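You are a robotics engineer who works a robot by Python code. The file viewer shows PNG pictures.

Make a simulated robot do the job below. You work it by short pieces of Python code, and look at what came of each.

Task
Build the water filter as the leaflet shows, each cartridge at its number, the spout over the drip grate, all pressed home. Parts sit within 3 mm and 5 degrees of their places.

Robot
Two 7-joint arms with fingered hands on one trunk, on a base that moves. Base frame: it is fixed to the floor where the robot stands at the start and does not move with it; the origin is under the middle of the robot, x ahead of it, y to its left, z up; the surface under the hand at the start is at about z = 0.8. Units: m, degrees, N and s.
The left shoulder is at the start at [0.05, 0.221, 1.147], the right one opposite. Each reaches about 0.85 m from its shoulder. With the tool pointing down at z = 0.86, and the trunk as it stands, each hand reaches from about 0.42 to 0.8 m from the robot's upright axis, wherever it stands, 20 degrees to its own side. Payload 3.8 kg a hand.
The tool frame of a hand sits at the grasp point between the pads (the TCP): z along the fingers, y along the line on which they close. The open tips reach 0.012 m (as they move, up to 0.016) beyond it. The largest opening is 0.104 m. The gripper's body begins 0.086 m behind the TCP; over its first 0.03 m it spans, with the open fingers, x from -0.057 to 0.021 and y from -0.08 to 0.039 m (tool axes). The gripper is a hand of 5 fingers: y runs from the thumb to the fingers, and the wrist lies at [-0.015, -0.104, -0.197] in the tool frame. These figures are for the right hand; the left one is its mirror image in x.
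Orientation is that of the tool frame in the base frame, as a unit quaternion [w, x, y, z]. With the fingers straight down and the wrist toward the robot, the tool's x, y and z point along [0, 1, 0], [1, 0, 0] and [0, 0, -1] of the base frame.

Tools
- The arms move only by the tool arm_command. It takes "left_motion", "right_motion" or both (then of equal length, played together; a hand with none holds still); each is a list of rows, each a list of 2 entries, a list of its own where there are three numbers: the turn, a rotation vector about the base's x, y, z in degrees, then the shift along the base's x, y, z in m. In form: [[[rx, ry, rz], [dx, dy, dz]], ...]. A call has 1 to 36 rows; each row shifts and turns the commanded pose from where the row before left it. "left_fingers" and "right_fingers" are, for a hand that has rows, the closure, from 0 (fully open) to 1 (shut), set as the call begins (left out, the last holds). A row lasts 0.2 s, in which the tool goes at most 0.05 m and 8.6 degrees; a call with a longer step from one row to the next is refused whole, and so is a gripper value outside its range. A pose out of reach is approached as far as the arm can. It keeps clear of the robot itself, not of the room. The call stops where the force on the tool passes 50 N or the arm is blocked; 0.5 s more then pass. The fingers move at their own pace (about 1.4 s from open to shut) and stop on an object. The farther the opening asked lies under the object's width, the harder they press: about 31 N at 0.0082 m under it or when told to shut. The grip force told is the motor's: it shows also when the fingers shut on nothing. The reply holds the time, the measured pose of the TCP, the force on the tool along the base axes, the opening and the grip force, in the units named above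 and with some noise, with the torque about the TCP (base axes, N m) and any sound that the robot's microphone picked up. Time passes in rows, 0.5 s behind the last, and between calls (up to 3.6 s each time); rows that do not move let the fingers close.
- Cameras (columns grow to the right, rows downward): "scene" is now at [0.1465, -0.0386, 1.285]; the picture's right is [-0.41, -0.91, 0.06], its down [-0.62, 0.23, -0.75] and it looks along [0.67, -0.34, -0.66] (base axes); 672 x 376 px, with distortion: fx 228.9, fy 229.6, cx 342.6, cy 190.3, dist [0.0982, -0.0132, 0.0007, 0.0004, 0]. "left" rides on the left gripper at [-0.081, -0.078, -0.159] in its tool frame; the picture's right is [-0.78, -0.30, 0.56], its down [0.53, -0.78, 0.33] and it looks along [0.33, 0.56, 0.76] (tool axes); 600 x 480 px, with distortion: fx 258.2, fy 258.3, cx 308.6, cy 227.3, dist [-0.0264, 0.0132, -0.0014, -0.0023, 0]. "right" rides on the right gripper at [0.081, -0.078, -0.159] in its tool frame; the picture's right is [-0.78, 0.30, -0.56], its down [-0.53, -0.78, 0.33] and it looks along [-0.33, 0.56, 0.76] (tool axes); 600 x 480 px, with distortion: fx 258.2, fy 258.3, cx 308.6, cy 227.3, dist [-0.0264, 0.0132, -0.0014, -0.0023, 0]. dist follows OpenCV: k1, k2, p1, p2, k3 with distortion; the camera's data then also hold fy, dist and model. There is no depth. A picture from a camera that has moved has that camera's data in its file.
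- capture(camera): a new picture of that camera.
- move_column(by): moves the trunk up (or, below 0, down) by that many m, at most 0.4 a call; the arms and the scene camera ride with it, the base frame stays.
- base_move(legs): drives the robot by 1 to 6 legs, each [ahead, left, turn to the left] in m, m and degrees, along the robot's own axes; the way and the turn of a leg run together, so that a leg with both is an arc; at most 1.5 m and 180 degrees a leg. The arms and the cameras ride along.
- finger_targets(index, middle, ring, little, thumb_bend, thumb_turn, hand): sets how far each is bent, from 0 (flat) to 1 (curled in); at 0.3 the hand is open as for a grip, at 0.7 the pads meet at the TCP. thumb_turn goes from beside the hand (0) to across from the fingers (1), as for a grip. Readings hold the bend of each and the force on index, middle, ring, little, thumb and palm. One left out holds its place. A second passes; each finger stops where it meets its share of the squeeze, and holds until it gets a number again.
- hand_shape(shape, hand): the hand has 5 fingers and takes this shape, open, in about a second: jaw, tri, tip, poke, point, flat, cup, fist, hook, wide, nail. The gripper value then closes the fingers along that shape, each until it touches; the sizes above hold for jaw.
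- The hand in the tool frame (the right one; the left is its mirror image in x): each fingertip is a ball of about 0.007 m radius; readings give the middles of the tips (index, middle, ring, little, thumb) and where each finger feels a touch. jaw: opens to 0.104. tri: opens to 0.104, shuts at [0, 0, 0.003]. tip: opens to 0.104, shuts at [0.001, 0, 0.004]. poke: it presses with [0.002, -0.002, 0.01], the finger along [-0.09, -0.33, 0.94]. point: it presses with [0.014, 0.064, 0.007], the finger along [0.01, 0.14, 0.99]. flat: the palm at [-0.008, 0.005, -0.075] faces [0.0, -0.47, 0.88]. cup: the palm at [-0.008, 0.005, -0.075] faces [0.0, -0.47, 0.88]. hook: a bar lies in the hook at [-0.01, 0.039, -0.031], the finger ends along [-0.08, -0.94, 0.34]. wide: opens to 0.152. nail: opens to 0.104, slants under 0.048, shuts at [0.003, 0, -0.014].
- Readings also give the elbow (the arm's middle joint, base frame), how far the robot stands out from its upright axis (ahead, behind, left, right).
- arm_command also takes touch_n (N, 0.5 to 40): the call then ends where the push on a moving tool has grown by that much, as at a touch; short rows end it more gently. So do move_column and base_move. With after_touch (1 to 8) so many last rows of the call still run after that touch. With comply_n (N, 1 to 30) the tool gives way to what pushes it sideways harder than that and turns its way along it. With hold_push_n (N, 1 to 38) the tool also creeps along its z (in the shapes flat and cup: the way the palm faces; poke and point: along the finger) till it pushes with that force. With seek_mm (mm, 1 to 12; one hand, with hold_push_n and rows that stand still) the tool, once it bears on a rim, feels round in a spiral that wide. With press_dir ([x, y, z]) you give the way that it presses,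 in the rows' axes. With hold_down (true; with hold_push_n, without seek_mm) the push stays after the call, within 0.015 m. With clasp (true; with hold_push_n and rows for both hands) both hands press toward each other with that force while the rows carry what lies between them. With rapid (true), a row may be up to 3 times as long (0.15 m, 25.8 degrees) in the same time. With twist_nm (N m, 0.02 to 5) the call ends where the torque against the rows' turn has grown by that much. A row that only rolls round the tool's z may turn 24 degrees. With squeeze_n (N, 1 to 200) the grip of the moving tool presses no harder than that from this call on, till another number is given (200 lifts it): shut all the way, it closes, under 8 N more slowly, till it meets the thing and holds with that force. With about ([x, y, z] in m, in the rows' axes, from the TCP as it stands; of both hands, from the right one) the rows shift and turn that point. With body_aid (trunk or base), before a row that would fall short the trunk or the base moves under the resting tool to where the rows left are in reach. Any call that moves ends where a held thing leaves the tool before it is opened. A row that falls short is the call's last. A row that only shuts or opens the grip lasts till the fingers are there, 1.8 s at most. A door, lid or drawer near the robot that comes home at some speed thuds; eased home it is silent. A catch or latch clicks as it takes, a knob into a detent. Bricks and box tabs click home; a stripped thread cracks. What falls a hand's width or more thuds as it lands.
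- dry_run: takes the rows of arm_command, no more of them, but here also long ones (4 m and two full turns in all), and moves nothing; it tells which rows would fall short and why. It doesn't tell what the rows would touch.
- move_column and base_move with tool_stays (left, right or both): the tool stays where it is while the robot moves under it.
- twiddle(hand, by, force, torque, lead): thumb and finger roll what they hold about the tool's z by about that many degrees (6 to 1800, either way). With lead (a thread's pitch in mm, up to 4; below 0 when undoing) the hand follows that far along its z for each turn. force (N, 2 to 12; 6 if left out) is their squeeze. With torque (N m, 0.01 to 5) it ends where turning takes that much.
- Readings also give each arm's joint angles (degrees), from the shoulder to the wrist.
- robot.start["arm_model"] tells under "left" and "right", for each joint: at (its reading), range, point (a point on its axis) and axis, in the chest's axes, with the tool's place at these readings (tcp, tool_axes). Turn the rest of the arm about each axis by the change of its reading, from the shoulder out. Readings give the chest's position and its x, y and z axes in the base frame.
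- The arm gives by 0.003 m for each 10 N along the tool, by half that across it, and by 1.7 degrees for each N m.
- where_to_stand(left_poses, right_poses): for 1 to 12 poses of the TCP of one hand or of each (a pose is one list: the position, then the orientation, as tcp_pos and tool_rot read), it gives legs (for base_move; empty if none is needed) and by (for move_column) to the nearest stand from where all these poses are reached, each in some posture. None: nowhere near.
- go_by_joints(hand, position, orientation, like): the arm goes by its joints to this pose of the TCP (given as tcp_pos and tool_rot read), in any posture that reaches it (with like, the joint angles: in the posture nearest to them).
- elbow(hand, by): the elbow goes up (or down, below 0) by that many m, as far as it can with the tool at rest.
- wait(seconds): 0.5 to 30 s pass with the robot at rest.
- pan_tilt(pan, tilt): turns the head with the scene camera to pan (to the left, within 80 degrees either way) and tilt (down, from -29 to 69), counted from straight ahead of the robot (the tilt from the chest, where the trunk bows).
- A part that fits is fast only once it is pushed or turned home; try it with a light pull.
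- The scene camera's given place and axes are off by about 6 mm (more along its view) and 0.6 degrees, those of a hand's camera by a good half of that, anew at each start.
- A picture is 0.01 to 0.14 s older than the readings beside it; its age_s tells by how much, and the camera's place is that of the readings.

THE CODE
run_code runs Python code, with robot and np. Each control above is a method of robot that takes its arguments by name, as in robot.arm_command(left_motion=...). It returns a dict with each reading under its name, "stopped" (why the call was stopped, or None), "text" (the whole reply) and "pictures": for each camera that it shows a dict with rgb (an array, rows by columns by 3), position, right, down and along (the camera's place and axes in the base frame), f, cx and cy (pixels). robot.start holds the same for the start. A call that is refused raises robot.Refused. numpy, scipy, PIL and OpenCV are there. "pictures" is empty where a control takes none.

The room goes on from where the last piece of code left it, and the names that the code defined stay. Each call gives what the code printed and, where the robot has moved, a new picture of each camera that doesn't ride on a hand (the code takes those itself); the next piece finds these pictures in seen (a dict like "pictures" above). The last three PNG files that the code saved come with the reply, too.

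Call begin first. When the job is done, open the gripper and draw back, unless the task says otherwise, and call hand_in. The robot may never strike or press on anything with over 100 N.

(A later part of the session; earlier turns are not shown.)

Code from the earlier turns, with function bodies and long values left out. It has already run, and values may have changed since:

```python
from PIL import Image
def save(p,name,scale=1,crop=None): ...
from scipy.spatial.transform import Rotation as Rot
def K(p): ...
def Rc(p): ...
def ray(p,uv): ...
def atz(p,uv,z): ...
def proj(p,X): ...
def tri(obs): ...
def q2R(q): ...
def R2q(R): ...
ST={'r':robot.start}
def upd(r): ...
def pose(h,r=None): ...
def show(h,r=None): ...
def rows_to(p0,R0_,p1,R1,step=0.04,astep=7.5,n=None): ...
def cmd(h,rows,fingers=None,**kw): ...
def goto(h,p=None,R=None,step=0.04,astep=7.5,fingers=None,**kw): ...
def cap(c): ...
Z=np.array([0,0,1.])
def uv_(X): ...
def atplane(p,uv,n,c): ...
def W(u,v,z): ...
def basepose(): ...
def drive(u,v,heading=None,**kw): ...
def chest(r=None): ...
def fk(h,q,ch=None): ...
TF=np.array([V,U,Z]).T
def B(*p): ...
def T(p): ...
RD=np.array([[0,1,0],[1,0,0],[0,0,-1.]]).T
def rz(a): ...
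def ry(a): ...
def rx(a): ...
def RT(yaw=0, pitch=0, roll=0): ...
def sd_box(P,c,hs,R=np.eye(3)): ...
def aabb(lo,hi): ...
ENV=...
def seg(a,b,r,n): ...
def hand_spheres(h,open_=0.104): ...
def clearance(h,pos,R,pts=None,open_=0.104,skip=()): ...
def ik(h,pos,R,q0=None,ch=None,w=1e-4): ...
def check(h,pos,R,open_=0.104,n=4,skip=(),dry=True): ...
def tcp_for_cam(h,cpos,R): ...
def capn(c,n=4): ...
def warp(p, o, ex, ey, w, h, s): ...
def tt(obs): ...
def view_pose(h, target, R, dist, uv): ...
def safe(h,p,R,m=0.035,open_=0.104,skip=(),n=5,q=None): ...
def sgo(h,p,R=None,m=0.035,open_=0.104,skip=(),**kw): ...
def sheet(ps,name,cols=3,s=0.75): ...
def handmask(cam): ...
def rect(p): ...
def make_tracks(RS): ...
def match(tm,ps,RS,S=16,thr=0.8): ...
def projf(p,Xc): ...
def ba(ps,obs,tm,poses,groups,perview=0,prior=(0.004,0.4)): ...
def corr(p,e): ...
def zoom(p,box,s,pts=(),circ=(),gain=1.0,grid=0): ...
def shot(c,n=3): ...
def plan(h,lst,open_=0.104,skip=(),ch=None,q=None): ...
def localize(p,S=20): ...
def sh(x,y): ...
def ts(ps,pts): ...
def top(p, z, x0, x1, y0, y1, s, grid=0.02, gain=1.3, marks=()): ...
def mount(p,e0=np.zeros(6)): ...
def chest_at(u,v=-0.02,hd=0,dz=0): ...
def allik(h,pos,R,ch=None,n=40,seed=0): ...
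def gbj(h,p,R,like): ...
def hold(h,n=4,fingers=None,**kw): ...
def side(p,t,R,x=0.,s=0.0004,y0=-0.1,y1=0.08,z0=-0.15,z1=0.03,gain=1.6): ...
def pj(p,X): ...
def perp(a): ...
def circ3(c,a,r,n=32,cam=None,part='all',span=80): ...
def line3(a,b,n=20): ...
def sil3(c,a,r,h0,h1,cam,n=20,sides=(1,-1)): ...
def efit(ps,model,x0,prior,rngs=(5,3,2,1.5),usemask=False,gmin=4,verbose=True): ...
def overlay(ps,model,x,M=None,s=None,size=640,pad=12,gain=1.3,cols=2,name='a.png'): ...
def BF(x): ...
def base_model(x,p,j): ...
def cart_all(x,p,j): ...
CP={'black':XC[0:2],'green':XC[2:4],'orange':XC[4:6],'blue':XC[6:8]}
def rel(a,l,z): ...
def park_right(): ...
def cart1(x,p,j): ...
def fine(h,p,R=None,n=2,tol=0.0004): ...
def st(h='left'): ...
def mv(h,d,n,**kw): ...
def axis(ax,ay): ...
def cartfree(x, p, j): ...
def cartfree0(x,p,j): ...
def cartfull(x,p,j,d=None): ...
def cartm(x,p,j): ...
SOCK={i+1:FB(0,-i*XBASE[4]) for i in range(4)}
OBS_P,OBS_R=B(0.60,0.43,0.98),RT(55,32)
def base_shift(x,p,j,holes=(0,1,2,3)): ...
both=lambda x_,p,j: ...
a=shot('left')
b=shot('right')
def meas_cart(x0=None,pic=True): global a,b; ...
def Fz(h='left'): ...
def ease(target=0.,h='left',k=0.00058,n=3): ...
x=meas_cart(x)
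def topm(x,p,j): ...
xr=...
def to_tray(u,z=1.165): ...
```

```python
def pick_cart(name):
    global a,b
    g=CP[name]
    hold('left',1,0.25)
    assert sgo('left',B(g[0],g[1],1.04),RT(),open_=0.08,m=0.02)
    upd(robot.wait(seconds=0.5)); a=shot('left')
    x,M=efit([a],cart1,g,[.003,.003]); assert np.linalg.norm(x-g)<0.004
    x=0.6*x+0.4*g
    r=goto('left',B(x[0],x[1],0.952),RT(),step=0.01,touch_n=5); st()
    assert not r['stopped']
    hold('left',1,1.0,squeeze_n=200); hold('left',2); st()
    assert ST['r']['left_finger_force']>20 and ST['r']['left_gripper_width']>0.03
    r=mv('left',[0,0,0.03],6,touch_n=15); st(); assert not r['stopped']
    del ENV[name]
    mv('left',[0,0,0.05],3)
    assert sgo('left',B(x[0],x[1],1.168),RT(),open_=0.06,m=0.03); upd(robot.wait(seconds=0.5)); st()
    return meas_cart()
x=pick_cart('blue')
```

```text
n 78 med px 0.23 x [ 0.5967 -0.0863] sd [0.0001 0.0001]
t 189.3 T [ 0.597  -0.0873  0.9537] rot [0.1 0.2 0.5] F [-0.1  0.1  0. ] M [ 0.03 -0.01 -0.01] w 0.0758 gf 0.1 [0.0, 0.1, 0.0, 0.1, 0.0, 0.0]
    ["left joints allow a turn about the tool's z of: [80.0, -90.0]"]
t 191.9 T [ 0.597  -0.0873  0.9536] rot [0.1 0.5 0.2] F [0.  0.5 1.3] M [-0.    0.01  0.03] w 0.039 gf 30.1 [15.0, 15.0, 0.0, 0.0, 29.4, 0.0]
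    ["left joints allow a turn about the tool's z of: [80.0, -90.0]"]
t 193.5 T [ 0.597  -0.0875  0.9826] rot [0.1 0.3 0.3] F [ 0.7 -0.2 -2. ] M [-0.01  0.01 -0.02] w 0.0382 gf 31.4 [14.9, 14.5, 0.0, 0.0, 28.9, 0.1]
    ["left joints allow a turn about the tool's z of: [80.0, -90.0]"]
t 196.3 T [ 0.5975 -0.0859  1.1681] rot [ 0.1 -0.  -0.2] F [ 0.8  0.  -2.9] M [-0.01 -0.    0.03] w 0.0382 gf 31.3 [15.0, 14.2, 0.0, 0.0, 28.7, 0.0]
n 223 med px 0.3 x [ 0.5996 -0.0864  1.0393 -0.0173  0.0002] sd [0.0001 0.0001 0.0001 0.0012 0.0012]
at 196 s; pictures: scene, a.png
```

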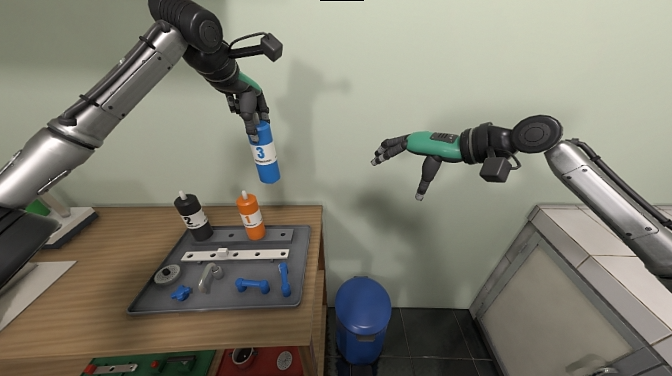

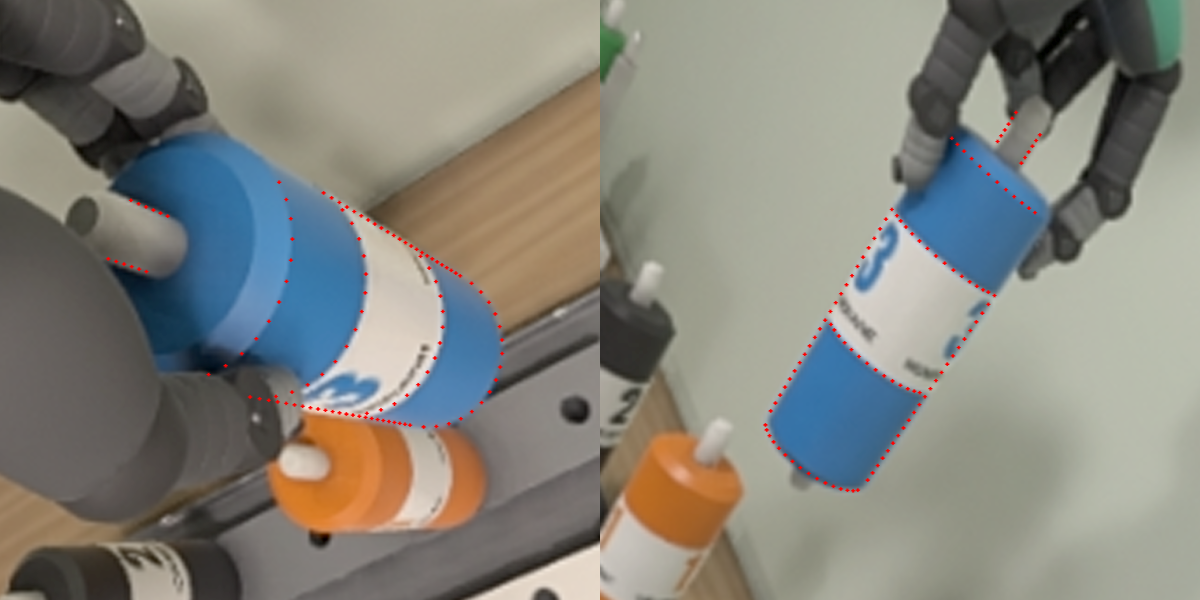

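```python
def to_socket(n,ru):
    drive(ru,-0.03,-48); st(); print('elbow',T(ST['r']['left_elbow']))
    s=T(SOCK[n])
    assert sgo('left',B(0.605,s[1],1.165),RT(),open_=0.05,m=0.03)
    assert sgo('left',B(s[0]-0.002,s[1],1.15),RT(),open_=0.05,m=0.03)
    assert sgo('right',OBS_P,OBS_R,m=0.03)
    r=goto('left',B(s[0]-0.002,s[1],1.08),RT(),step=0.015); st()
    r=goto('left',B(s[0]-0.002,s[1],1.012),RT(),step=0.015,touch_n=6); upd(robot.wait(seconds=0.5)); st()
    print(ST['r']['left_joint angles'],T(ST['r']['left_elbow']))
    t=T(pose('left')[0]); x=meas_cart([t[0]+0.002,t[1],t[2]-0.127,-0.015,0])
    for p in (a,b): xs,_=efit([p],base_shift,[0,0,0],[.002,.002,.0005],rngs=(3,2,1.5),usemask=True)
    print('tip - socket',(x[:2]-0.019*x[3:5]-s[:2]).round(4))
    sheet([a,b],'b.png',2,1.1)
    return x
x=to_socket(3,0.44)
```

```text
base at [ 0.45   -0.0272  0.    ] -48.7
t 200.9 T [0.6034 0.6282 1.1683] rot [-0.3 -0.5 -1.4] F [ 1.  -0.8 -2.2] M [ 0.02  0.01 -0.01] w 0.0376 gf 30.9 [15.2, 13.9, 0.1, 0.0, 28.8, 0.0]
elbow [0.2611 0.8044 1.1974]
t 205.9 T [0.6597 0.7129 1.0825] rot [0.1 0.1 0.1] F [ 0.   0.8 -2.6] M [0.02 0.01 0.  ] w 0.0376 gf 31.1 [14.8, 14.7, 0.1, 0.1, 29.0, 0.0]
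    ["left joints allow a turn about the tool's z of: [50.0, -70.0]"]
t 209.7 T [0.6574 0.7143 1.0121] rot [0.1 0.1 0.1] F [-0.2 -0.9 -1.7] M [ 0.01 -0.02  0.01] w 0.0376 gf 30.9 [15.0, 14.5, 0.0, 0.0, 28.9, 0.0]
[65.4, 33.7, -45.3, 65.7, 44.2, -69.1, 20.3] [0.2393 0.8111 1.1475]
n 194 med px 0.3 x [ 0.6584  0.7137  0.8843 -0.0132  0.0018] sd [0.0001 0.0001 0.0001 0.0011 0.0013]
n 124 med px 0.21 x [ 0.0003  0.0003 -0.0004] sd [0.0001 0.0001 0.0002]
n 169 med px 0.3 x [ 0.0002 -0.0002 -0.0004] sd [0.0002 0.0003 0.0002]
tip - socket [-0.0028 -0.0004]
at 210 s; pictures: scene, a.png, b.png
```

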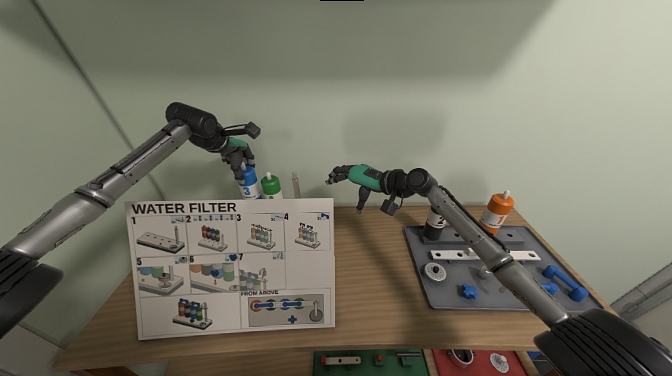

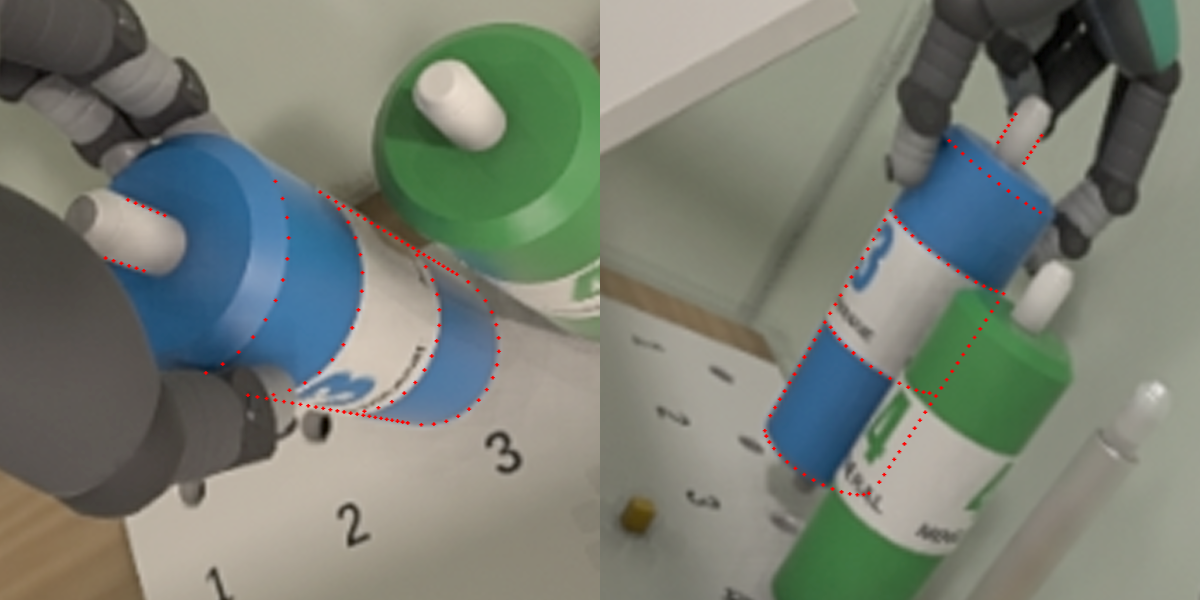

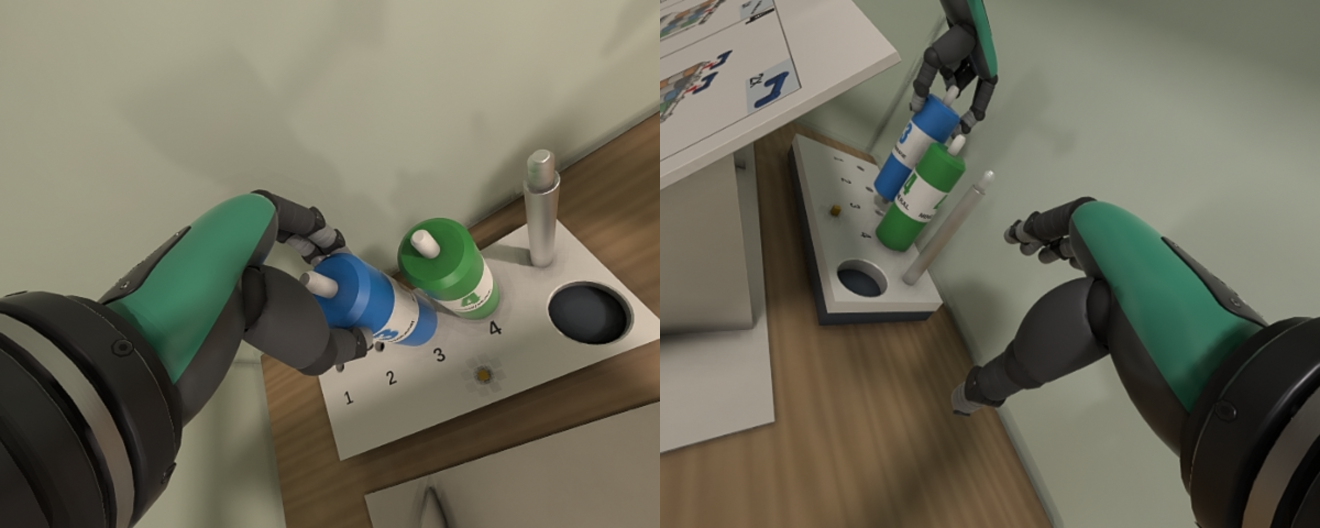

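```python
def align_down(n,x,zb=0.869,tol=0.0009):
    s=T(SOCK[n])
    for i in range(4):
        e=s[:2]+[0.0003,0]-(x[:2]-0.019*x[3:5]); dz=zb-x[2]
        if i>0 and np.linalg.norm(e)<tol: break
        g=1 if i==0 else 0.7
        mv('left',[g*e[0],g*e[1],dz if i==0 else 0],3); hold('left',2)
        x0=x.copy(); x0[:2]+=g*e; x0[2]=zb
        x=meas_cart(x0,pic=False); print('  err',(s[:2]-(x[:2]-0.019*x[3:5])).round(4))
    return x
x=align_down(3,x)
r=mv('left',[0,0,-0.018],9,touch_n=10); st()
x[2]=T(pose('left')[0])[2]-0.127; x=meas_cart(x)
```

```text
n 191 med px 0.33 x [ 0.6624  0.7139  0.8694 -0.0174  0.0065] sd [0.0001 0.0001 0.0001 0.0011 0.0012]
  err [-0.0014  0.0003]
n 184 med px 0.29 x [ 0.663   0.7125  0.8692 -0.0187  0.0042] sd [0.0001 0.0001 0.0001 0.0011 0.0012]
  err [-0.0019  0.0017]
n 187 med px 0.26 x [ 0.6601  0.7137  0.8694 -0.0213  0.0034] sd [0.0001 0.0001 0.0002 0.0012 0.0011]
  err [0.0009 0.0004]
n 185 med px 0.32 x [ 0.6622  0.7142  0.8691 -0.0197  0.0035] sd [0.0001 0.0001 0.0002 0.0011 0.0012]
  err [-0.0012 -0.0001]
t 217.7 T [0.6604 0.7144 0.9819] rot [-0.3 -0.2  0.1] F [-0.4  0.1  4.3] M [-0.    0.04  0.02] w 0.0376 gf 31.0 [15.3, 14.6, 0.0, 0.1, 29.5, 0.1]
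    ["left joints allow a turn about the tool's z of: [50.0, -70.0]"]
n 185 med px 0.24 x [ 0.6624  0.7153  0.8538 -0.0126  0.0113] sd [0.0001 0.0001 0.0001 0.0011 0.0012]
at 218 s; pictures: scene, a.png
```

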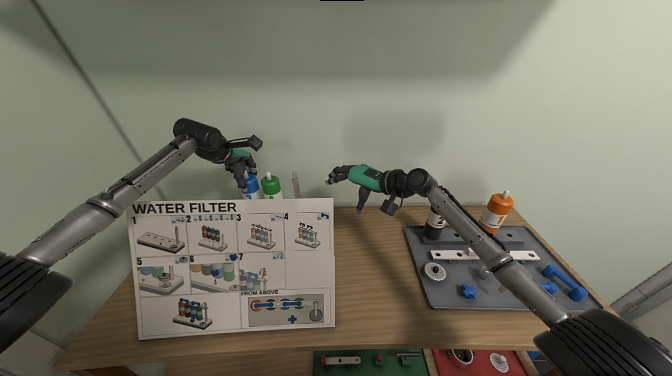

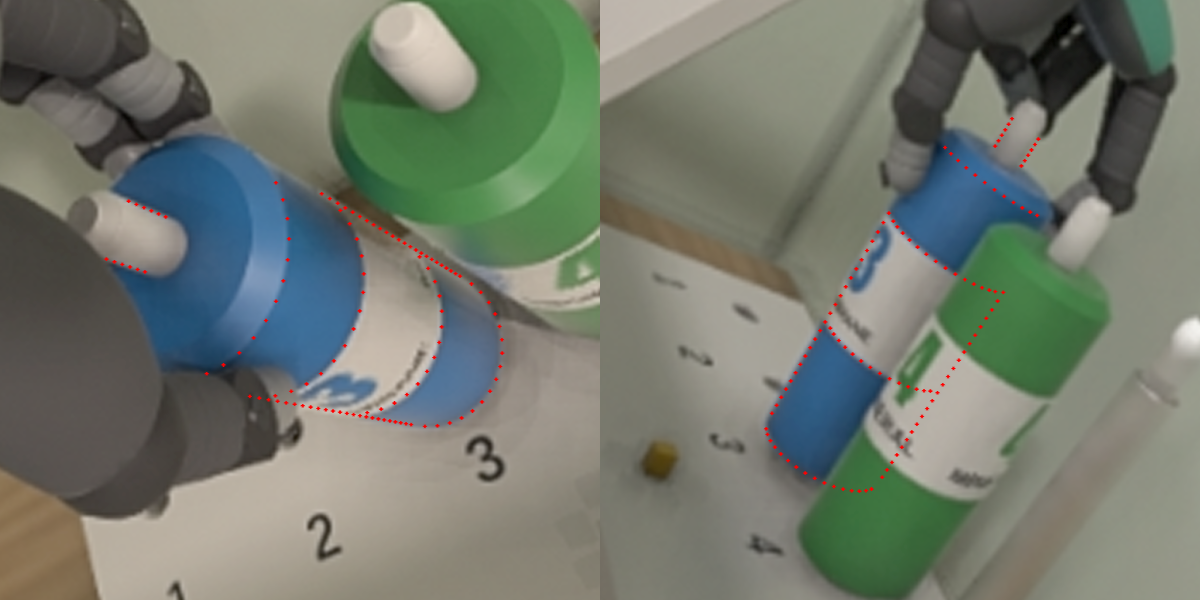

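```python
def press(h='left',fmax=25,step=0.004,n=8,lat=(0,0),after=1):
    snapped=0
    for i in range(n):
        r=mv(h,[lat[0],lat[1],-step],4,touch_n=25); st(h)
        if 'snap' in r['text'] or 'click' in r['text']: snapped+=1
        if r['stopped'] or Fz(h)>fmax: break
    return snapped
def st(h='left'):
    r=ST['r']; p,R=pose(h)
    ex=[l for l in r['text'].split('\n') if not any(l.startswith(k) for k in ('left_','right_','time_s','trunk','robot x','stands','chest','head','left joints','right joints','stopped in'))]
    print('t',r['time_s'],'T',T(p).round(4),'rot',Rot.from_matrix(TF.T@R@RD.T).as_rotvec(degrees=True).round(1),'F',T(r[h+'_contact_force']).round(1),'M',T(r[h+'_moment']).round(2),'w',r[h+'_gripper_width'],'gf',r[h+'_finger_force'],r[h+'_finger forces'],ex if ex else '')
def finish_cart(n,x):
    sn=press(lat=(0.0002,0),fmax=23)
    x[2]=0.8485; x=meas_cart(x,pic=False)
    assert sn and x[2]<0.851
    ease(-1); mv('left',[0,0,0.004],2); st(); ease(-1)
    hold('left',3,0.3); st()
    mv('left',[0,0,0.08],5,touch_n=8); st()
    upd(robot.wait(seconds=0.5)); s=T(SOCK[n]); ENV['c%d'%n]=aabb([s[0]-0.024,s[1]-0.024,0.8],[s[0]+0.024,s[1]+0.024,1.01])
    return meas_cart(x)
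x=finish_cart(3,x)
```

```text
t 218.9 T [0.6601 0.7146 0.9803] rot [-0.3 -0.4  0.1] F [-0.5 -0.1  9.7] M [0.01 0.14 0.01] w 0.0376 gf 30.9 [15.3, 14.8, 0.0, 0.0, 30.4, 0.0] 
t 220.0 T [0.6612 0.716  0.9798] rot [-0.3 -0.4  0.1] F [-0.3  0.8 11.9] M [-0.02  0.1   0.  ] w 0.0376 gf 31.2 [15.5, 14.9, 0.0, 0.1, 30.5, 0.0] 
t 221.0 T [0.6618 0.7149 0.976 ] rot [-0.3 -0.5  0.1] F [-1.3 -0.4 11.6] M [0.01 0.18 0.02] w 0.0376 gf 31.2 [15.6, 14.9, 0.1, 0.0, 30.8, 0.1] ['heard: snap']
t 221.9 T [0.6607 0.7149 0.975 ] rot [-0.4 -0.6  0.1] F [-0.8 -0.1 16.7] M [-0.01  0.17  0.03] w 0.038 gf 30.6 [16.2, 15.4, 0.1, 0.1, 31.2, 0.0] 
t 222.9 T [0.6621 0.7144 0.9742] rot [-0.4 -0.8  0.1] F [ 0.2  0.1 22.6] M [ 0.01  0.26 -0.03] w 0.038 gf 31.3 [16.7, 16.2, 0.0, 0.0, 32.1, 0.0] 
t 223.9 T [0.6613 0.7138 0.9745] rot [-0.4 -1.1 -0.1] F [ 0.5 -0.5 25.9] M [-0.01  0.21  0.  ] w 0.0386 gf 30.9 [16.6, 16.3, 0.0, 0.0, 32.6, 0.0] 
n 194 med px 0.23 x [ 0.6613  0.713   0.8501 -0.0097 -0.0036] sd [0.0001 0.0001 0.0001 0.0011 0.0011]
t 226.8 T [0.6605 0.7166 0.9767] rot [-0.2 -0.2  0.1] F [ 0.1 -1.3 -7.3] M [-0.02 -0.05  0.01] w 0.0375 gf 30.9 [16.2, 13.8, 0.0, 0.0, 29.1, 0.0] 
t 229.9 T [0.661  0.7156 0.9755] rot [-0.2 -0.2  0.1] F [-0.7 -0.3  0.2] M [0.   0.   0.02] w 0.0731 gf 0.0 [0.1, 0.0, 0.0, 0.0, 0.1, 0.1] 
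t 233.5 T [0.6607 0.7153 1.0532] rot [-0.2 -0.2  0.1] F [ 0.4 -0.8 -0.2] M [-0.01 -0.04  0.  ] w 0.0731 gf 0.0 [0.0, 0.1, 0.1, 0.0, 0.0, 0.0] 
n 199 med px 0.32 x [ 0.6624  0.713   0.85   -0.0233  0.0078] sd [0.0002 0.0002 0.0001 0.0015 0.0015]
at 234 s; pictures: scene, a.png
```

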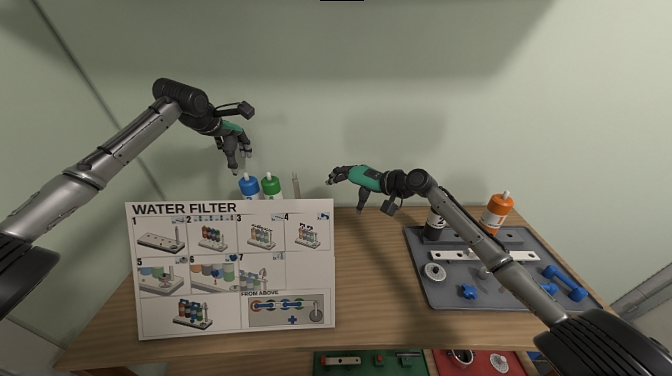

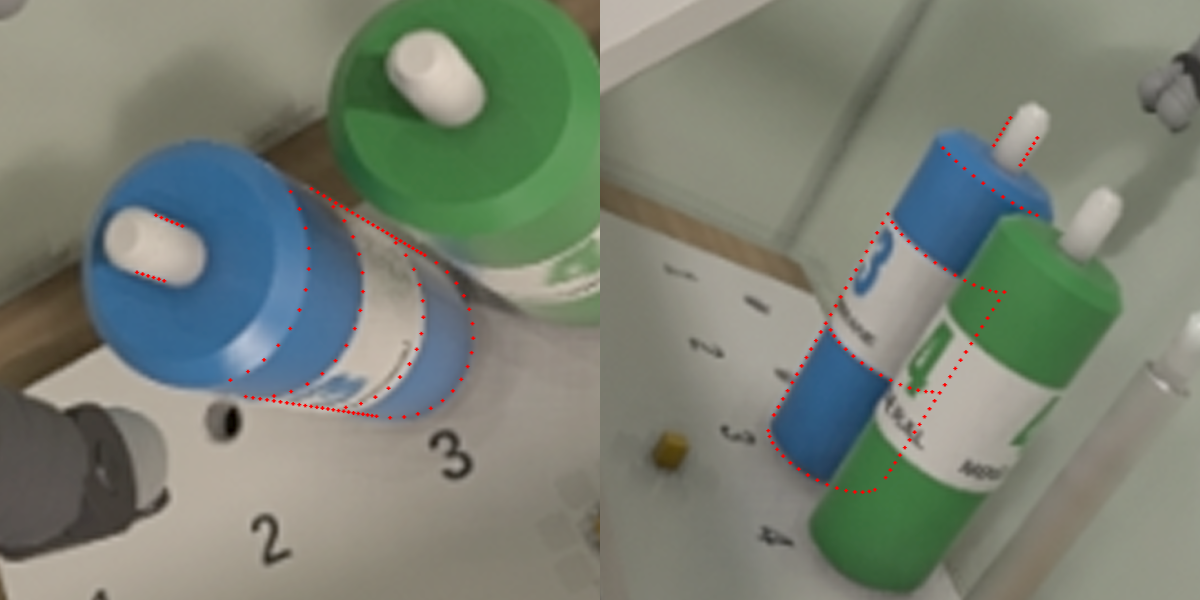

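```python
to_tray(-0.04)
x=pick_cart('black')
```

```text
goto err [ 0.0028 -0.0014  0.0006] 0.2
base at [-0.0385 -0.0347  0.    ] -48.9
n 74 med px 0.19 x [0.5945 0.1543] sd [0.0001 0.0001]
t 247.1 T [0.5949 0.1548 0.9505] rot [ 0.  -0.3  0.2] F [ 0.7  0.  -0.1] M [0.01 0.01 0.01] w 0.0784 gf 0.0 [0.0, 0.0, 0.1, 0.0, 0.1, 0.0] 
t 249.9 T [0.5949 0.155  0.9504] rot [-0.  -0.1  0.2] F [-0.7 -0.  -0.5] M [-0.01  0.09 -0.03] w 0.0378 gf 31.1 [15.7, 12.3, 0.0, 0.0, 29.7, 0.1] 
t 251.5 T [0.5954 0.1553 0.981 ] rot [ 0.  -0.3  0.2] F [ 0.  -0.4 -2.8] M [-0.04  0.02 -0.01] w 0.0373 gf 31.0 [15.5, 12.5, 0.1, 0.0, 29.0, 0.0] 
t 254.4 T [0.5953 0.1547 1.1681] rot [-0.   0.3  0.2] F [-0.1 -0.1 -2.9] M [ 0.04 -0.02  0.03] w 0.0376 gf 31.5 [16.3, 14.4, 0.0, 0.0, 29.1, 0.1] 
n 205 med px 0.35 x [0.5952 0.1517 1.0423 0.0321 0.0346] sd [0.0002 0.0002 0.0001 0.0016 0.0016]
at 254 s; pictures: scene, a.png
```

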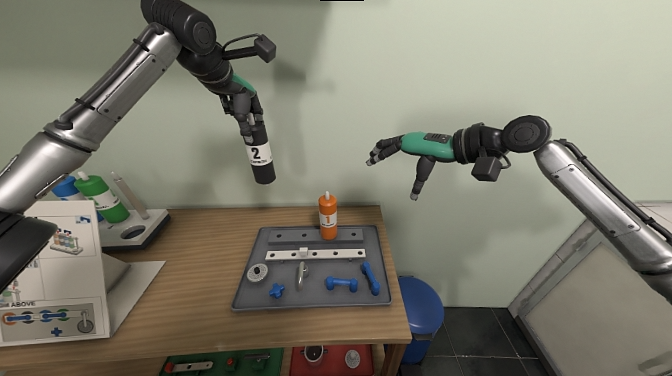

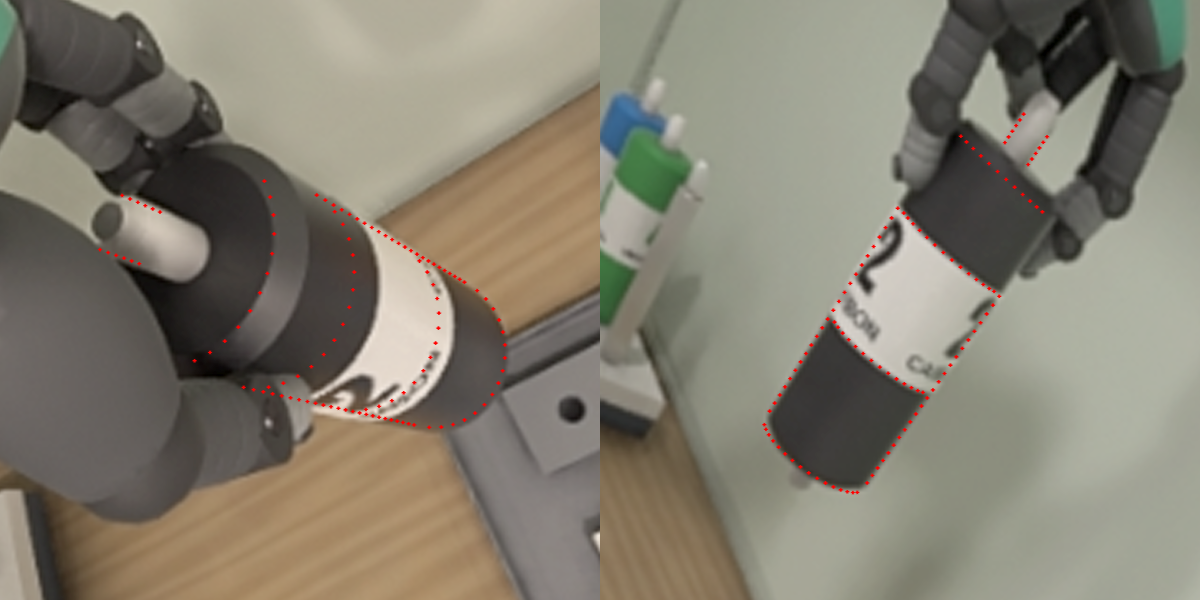

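```python
def score(ps,model,x,M):
    s=0
    for j,(e,nr,ok) in enumerate(M):
        X=np.vstack([a_ for a_,_ in model(x,ps[j],j)]); d=((pj(ps[j],X)-e)*nr).sum(1); s+=(np.exp(-0.5*(d/0.5)**2)*ok).sum()
    return s
def multifit(ps,model,x0,prior,offs,rngs=(5,3,2,1.5),**kw):
    best=None
    for o in offs:
        xx=np.array(x0,float); xx[:len(o)]+=o
        x,M=efit(ps,model,xx,prior,rngs=rngs,verbose=False,**kw); sc=score(ps,model,x,M)
        if best is None or sc>best[0]: best=(sc,x,M)
    print('score',round(best[0]),'of',sum(len(m[2]) for m in best[2]),'x',best[1].round(4)); return best[1],best[2]
OFF5=[(0,0),(0.004,0),(-0.004,0),(0,0.004),(0,-0.004)]
t=T(pose('left')[0])
x,M=multifit([a,b],cartm,[t[0]+0.001,t[1],t[2]-0.125,-0.01,0],[.004,.004,.004,.03,.03],OFF5)
overlay([a,b],cartm,x,None,size=600,pad=30);
print(x[:3]-t, ST['r']['left_fingertips'])
```

```text
score 139 of 232 x [ 0.5933  0.1513  1.0443 -0.0021 -0.0057]
[-0.002  -0.0034 -0.1238] [[-0.0085, 0.0291, 0.0039], [0.0098, 0.0258, 0.0037], [0.0253, -0.0037, -0.0656], [0.037, -0.0058, -0.0708], [-0.0014, -0.0299, 0.003]]
at 254 s; pictures: a.png
```

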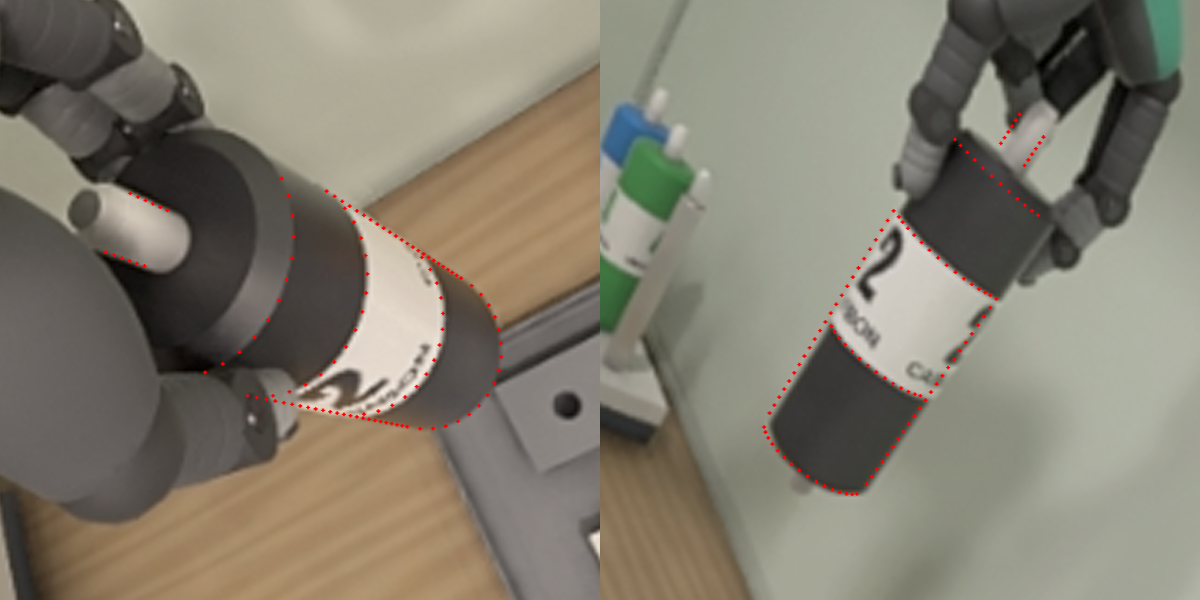

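```python
def shifted(p,d):
    q=dict(p); q['position']=p['position']+B(d); return q
def regbase(p,holes=(0,1,2,3)):
    xs,_=efit([p],lambda x,p,j:base_shift(x,p,j,holes),[0,0,0],[.001,.001,.0005],rngs=(3,2,1.5),usemask=True,verbose=False)
    print('  reg',p['cam'],(xs*1e3).round(1),end=''); return shifted(p,-xs)
def meas_cart(x0=None,pic=True,reg=True,multi=False):
    global a,b
    a=shot('left');b=shot('right'); t=T(pose('left')[0])
    if reg and t[1]>0.5: a=regbase(a); b=regbase(b)
    x0=[t[0],t[1],t[2]-0.125,-0.01,0] if x0 is None else x0
    x,M=multifit([a,b],cartm,x0,[.004,.004,.004,.02,.02],OFF5 if multi or t[1]<0.5 else [(0,0)],rngs=(4,3,2,1.5))
    if pic: overlay([a,b],cartm,x,None,size=600,pad=30)
    return x
def to_socket(n,ru,off):
    drive(ru,-0.03,-48); st(); print('elbow',T(ST['r']['left_elbow']))
    s=T(SOCK[n]); v_,u_=s[0]-off[0],s[1]-off[1]
    assert sgo('left',B(0.605,u_,1.165),RT(),open_=0.05,m=0.03)
    assert sgo('left',B(v_,u_,1.15),RT(),open_=0.05,m=0.03)
    assert sgo('right',OBS_P,OBS_R,m=0.03)
    r=goto('left',B(v_,u_,1.08),RT(),step=0.015); st()
    r=goto('left',B(v_,u_,0.876-off[2]),RT(),step=0.015,touch_n=6); upd(robot.wait(seconds=0.5)); st()
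    print(ST['r']['left_joint angles'],T(ST['r']['left_elbow']))
    t=T(pose('left')[0]); x=meas_cart(list(t+off)+[-0.005,0],multi=True)
    print('tip - socket',(x[:2]-0.019*x[3:5]-s[:2]).round(4))
    sheet([a,b],'b.png',2,1.1)
    return x
x=to_socket(2,0.46,np.array([-0.0015,-0.0034,-0.124]))
```

```text
base at [ 0.4538 -0.0304  0.    ] -47.6
t 258.0 T [0.5913 0.6598 1.1694] rot [-0.   0.3  1.5] F [ 1.2 -0.8 -2.2] M [-0.02 -0.05 -0.01] w 0.037 gf 31.0 [15.7, 16.3, 0.0, 0.1, 29.4, 0.0] 
elbow [0.2435 0.8135 1.1937]
goto err [ 0.0017 -0.0021 -0.0015] 0.5
t 263.4 T [0.6626 0.7778 1.0801] rot [-0.1 -0.1  0.3] F [ 0.  -0.3 -1.8] M [0. 0. 0.] w 0.0368 gf 31.1 [15.8, 15.9, 0.0, 0.1, 29.0, 0.0] 
goto err [0.0022 0.0033 0.0007] 0.4
t 268.3 T [0.6618 0.7826 1.0004] rot [-0.1  0.  -0.4] F [ 0.8 -0.2 -2.1] M [-0.02  0.02  0.  ] w 0.0363 gf 30.5 [16.9, 16.1, 0.0, 0.1, 29.0, 0.1] 
[66.0, 32.0, -40.8, 53.4, 46.7, -64.2, 7.3] [0.2321 0.8149 1.1527]
  reg left [ 0.8  0.6 -1.4]  reg right [ 2.7 -0.5  0.5]score 141 of 232 x [ 0.6591  0.7792  0.8754 -0.0034 -0.0009]
tip - socket [-0.0015  0.0031]
at 268 s; pictures: scene, a.png, b.png
```

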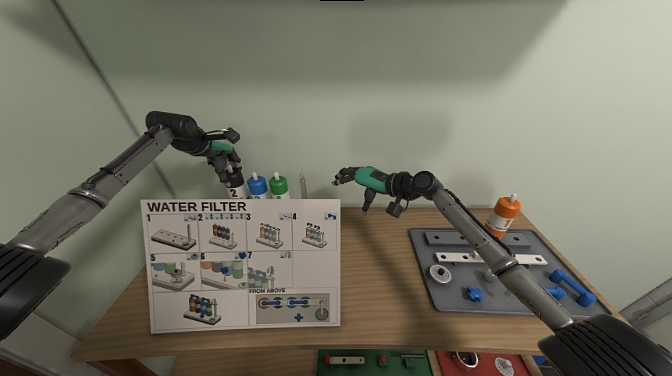

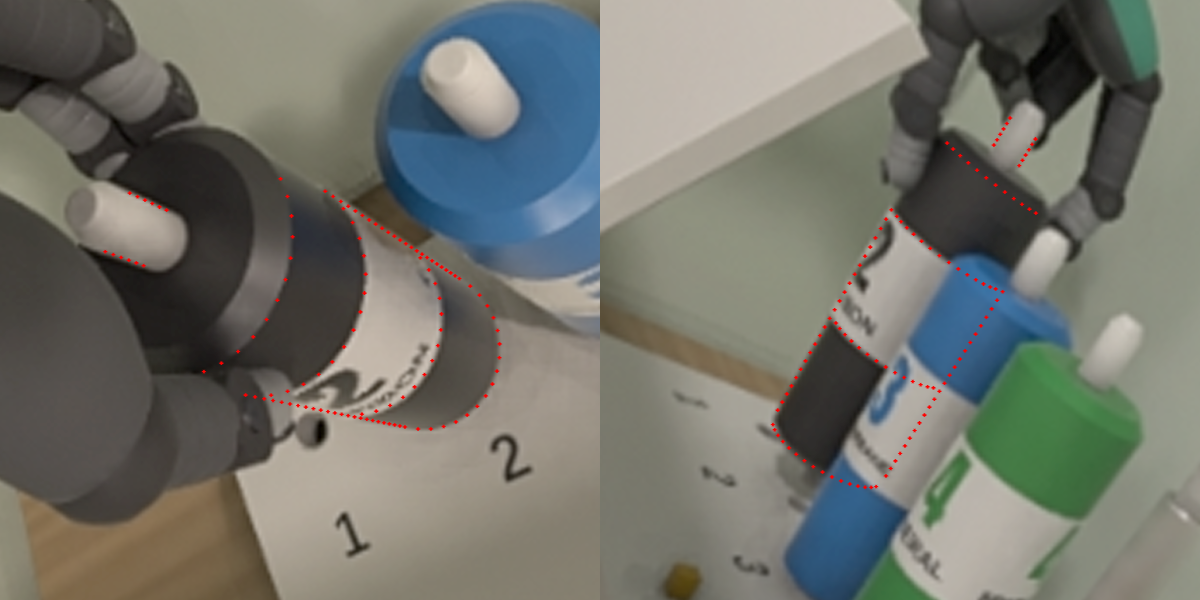

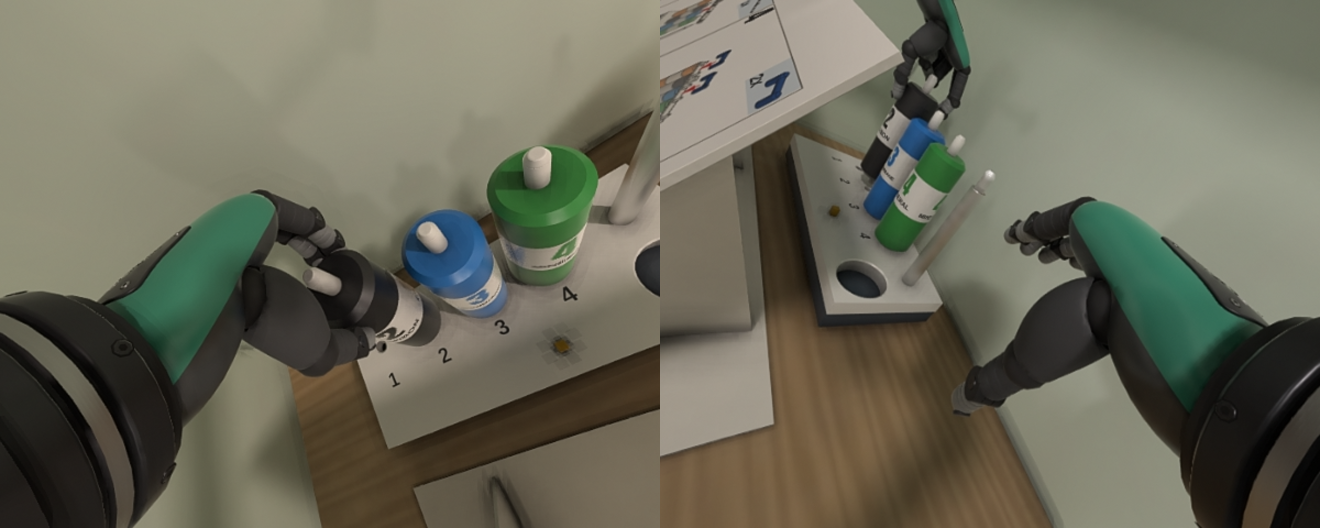

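```python
def align_down(n,x,zb=0.869,tol=0.0013):
    s=T(SOCK[n])
    for i in range(5):
        e=s[:2]-(x[:2]-0.019*x[3:5]); dz=zb-x[2]
        if i>0 and np.linalg.norm(e)<tol: break
        g=0.9 if i==0 else 0.6
        mv('left',[g*e[0],g*e[1],dz if i==0 else 0],3)
        x0=x.copy(); x0[:2]+=g*e; x0[2]=zb
        x=meas_cart(x0,pic=False); print('  err',(s[:2]-(x[:2]-0.019*x[3:5])).round(4))
    return x
def insert(n,x):
    x=align_down(n,x); z0=T(pose('left')[0])[2]
    r=mv('left',[0,0,-0.018],9,touch_n=10); st()
    x[2]+=T(pose('left')[0])[2]-z0; return meas_cart(x)
x=insert(2,x)
```

```text
reg left [ 0.  -0.4 -0.7]  reg right [ 2.9 -0.4  0.4]score 117 of 232 x [ 0.6619  0.7742  0.8691 -0.0078  0.0056]
  err [-0.0013  0.002 ]
  reg left [-1.1 -0.2 -1.1]  reg right [ 2.9 -0.4  0.4]score 118 of 232 x [ 0.6602  0.7748  0.869  -0.005   0.0002]
  err [0.0004 0.0013]
  reg left [ 1.1 -0.2 -1.2]  reg right [ 3.  -0.3  0.5]score 140 of 232 x [0.6593 0.7774 0.8691 0.0008 0.0001]
  err [ 0.0014 -0.0012]
  reg left [ 0.3 -0.8 -0.6]  reg right [ 2.9 -0.4  0.5]score 133 of 232 x [0.6602 0.7762 0.8698 0.0005 0.0001]
  err [ 0.0005 -0.0001]
t 273.5 T [0.6625 0.7794 0.9795] rot [ 0.   0.  -0.4] F [0.3 0.8 4.2] M [0.01 0.03 0.03] w 0.0366 gf 30.7 [16.7, 17.5, 0.0, 0.0, 29.4, 0.1] 
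  reg left [ 0.8 -0.5 -1.2]  reg right [ 1.  -0.7 -0.4]score 120 of 232 x [ 0.6605  0.7756  0.855  -0.0022  0.0063]
at 274 s; pictures: scene, a.png
```

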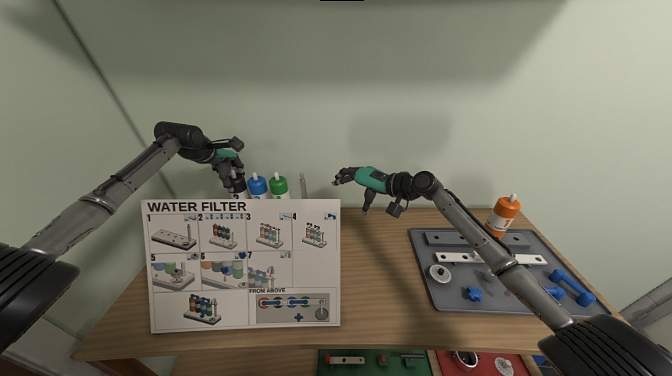

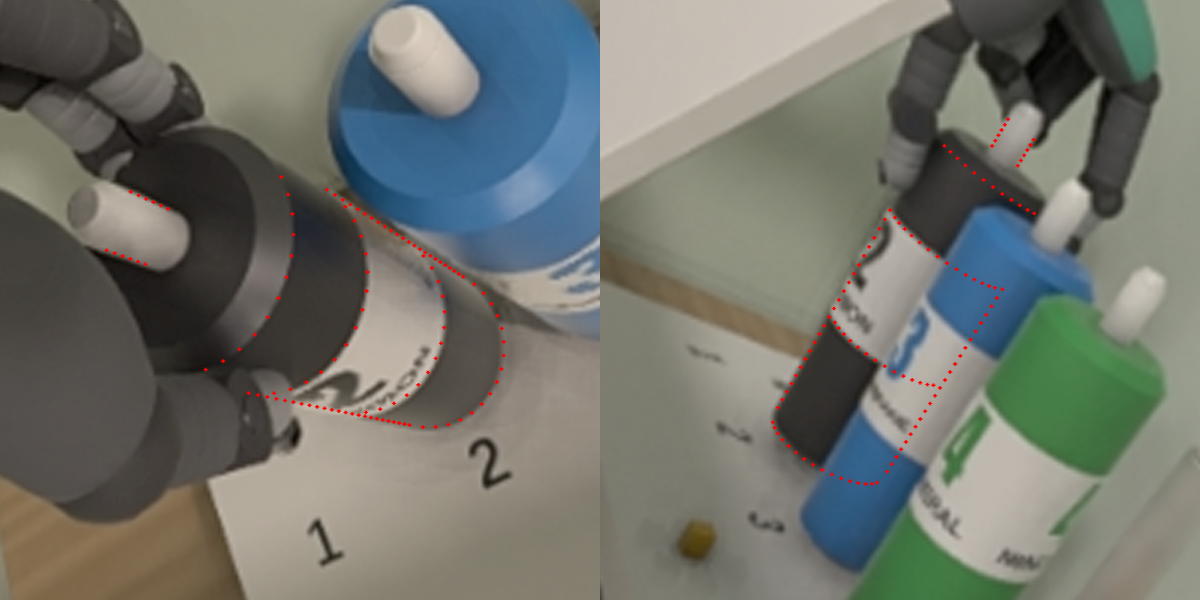

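```python
def finish_cart(n,x):
    sn=press(lat=(0.0,0),fmax=23)
    x[2]=0.8495; x=meas_cart(x,pic=False)
    assert sn and x[2]<0.852
    ease(-1); mv('left',[0,0,0.004],2); st(); ease(-1)
    hold('left',3,0.3); st()
    mv('left',[0,0,0.08],5,touch_n=8); st()
    upd(robot.wait(seconds=0.5)); s=T(SOCK[n]); ENV['c%d'%n]=aabb([s[0]-0.024,s[1]-0.024,0.8],[s[0]+0.024,s[1]+0.024,1.01])
    return meas_cart(x)
x=finish_cart(2,x)
```

```text
t 274.8 T [0.6618 0.7781 0.9788] rot [-0.1 -0.1 -0.4] F [-0.9  0.4  7.4] M [0.03 0.03 0.01] w 0.0366 gf 30.9 [16.8, 17.6, 0.0, 0.0, 30.1, 0.0] 
t 275.9 T [0.6631 0.7786 0.9773] rot [-0.1 -0.3 -0.4] F [ 0.1  0.1 11.8] M [-0.03  0.09  0.  ] w 0.0362 gf 31.2 [17.0, 17.9, 0.0, 0.1, 30.6, 0.1] 
t 277.0 T [0.6621 0.7791 0.9735] rot [-0.1 -0.3 -0.4] F [-2.   1.  13.6] M [-0.    0.07  0.01] w 0.0362 gf 30.9 [16.3, 17.7, 0.0, 0.0, 31.6, 0.0] ['heard: snap']
t 278.0 T [0.6621 0.7791 0.9733] rot [-0.1 -0.5 -0.4] F [-1.9  1.5 16.8] M [-0.01  0.08 -0.02] w 0.0366 gf 31.0 [16.2, 17.8, 0.0, 0.1, 31.7, 0.0] 
t 279.1 T [0.6622 0.7787 0.9737] rot [-0.2 -0.5 -0.4] F [-1.9  1.7 21.5] M [-0.03  0.19  0.05] w 0.0365 gf 31.0 [15.8, 16.2, 0.0, 0.0, 32.3, 0.0] 
t 280.2 T [0.6625 0.7786 0.9733] rot [-0.1 -0.7 -0.3] F [-1.9  2.1 25.2] M [-0.02  0.18  0.07] w 0.037 gf 30.7 [15.6, 16.6, 0.0, 0.0, 32.6, 0.0] 
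  reg left [ 0.9  0.1 -0.4]  reg right [ 1.6 -0.3 -0.4]score 133 of 232 x [ 0.6601  0.7754  0.8492 -0.0055 -0.0019]
t 282.9 T [0.6624 0.7807 0.9748] rot [-0.1  0.3 -0.4] F [ -0.1  -1.1 -10. ] M [ 0.02 -0.07  0.05] w 0.0367 gf 31.0 [15.6, 13.8, 0.0, 0.0, 27.7, 0.0] 
t 287.4 T [0.6623 0.7798 0.9749] rot [-0.2  0.2 -0.4] F [0.8 0.9 0.2] M [-0.02 -0.01 -0.01] w 0.0734 gf 0.1 [0.1, 0.0, 0.0, 0.0, 0.0, 0.0] 
t 291.2 T [0.6612 0.7792 1.0527] rot [-0.2  0.2 -0.4] F [0.7 0.9 0.3] M [0.01 0.03 0.03] w 0.0734 gf 0.1 [0.0, 0.1, 0.0, 0.0, 0.1, 0.0] 
  reg left [ 0.3 -0.4 -0.7]  reg right [ 2.5 -0.4  0.4]score 122 of 232 x [ 0.6615  0.7738  0.8491 -0.0123  0.013 ]
at 292 s; pictures: scene, a.png
```

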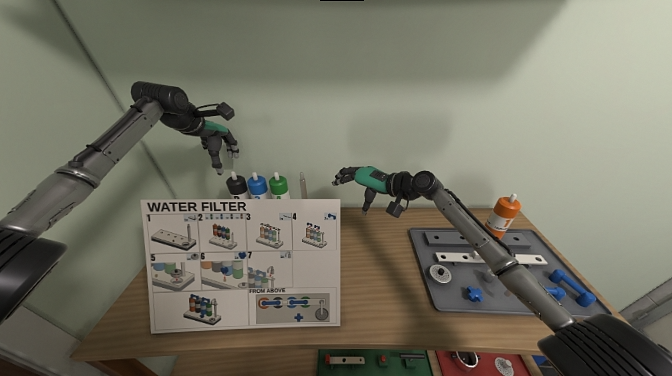

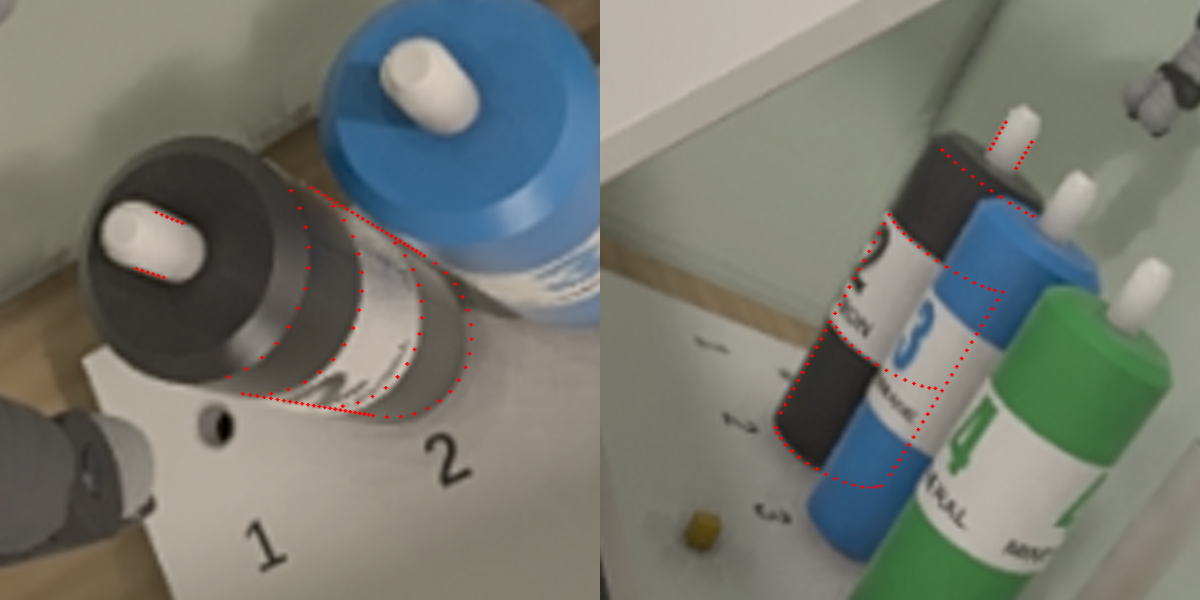

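```python
to_tray(-0.19)
x=pick_cart('orange'); off=x[:3]-T(pose('left')[0]); print(off)
```

```text
base at [-0.1822 -0.0307  0.    ] -48.3
n 80 med px 0.21 x [ 0.5955 -0.0068] sd [0.0001 0.0001]
t 307.1 T [ 0.5972 -0.0062  0.9507] rot [ 0.   0.1 -0.1] F [0.6 0.  0.9] M [-0.02  0.01  0.01] w 0.0781 gf 0.1 [0.0, 0.0, 0.0, 0.0, 0.0, 0.0] 
t 309.9 T [ 0.5973 -0.0057  0.9509] rot [ 0.   0.1 -0.1] F [-0.1 -0.4 -0.8] M [-0.05  0.07  0.01] w 0.0381 gf 30.6 [15.2, 14.5, 0.0, 0.0, 30.3, 0.0] 
t 311.6 T [ 0.596  -0.0078  0.9798] rot [ 0.   0.  -0.1] F [ 0.7 -0.2 -2.8] M [ 0.01 -0.01  0.04] w 0.0378 gf 30.9 [15.4, 14.4, 0.1, 0.0, 29.7, 0.1] 
t 314.3 T [ 0.5966 -0.0073  1.1692] rot [ 0.   0.  -0.1] F [ 0.4 -0.5 -2.2] M [-0.    0.01 -0.03] w 0.0376 gf 31.5 [15.5, 14.2, 0.0, 0.0, 29.5, 0.0] 
score 166 of 232 x [ 0.5964 -0.0076  1.046  -0.0148 -0.0058]
[-0.0002 -0.0004 -0.1232]
at 314 s; pictures: scene, a.png
```

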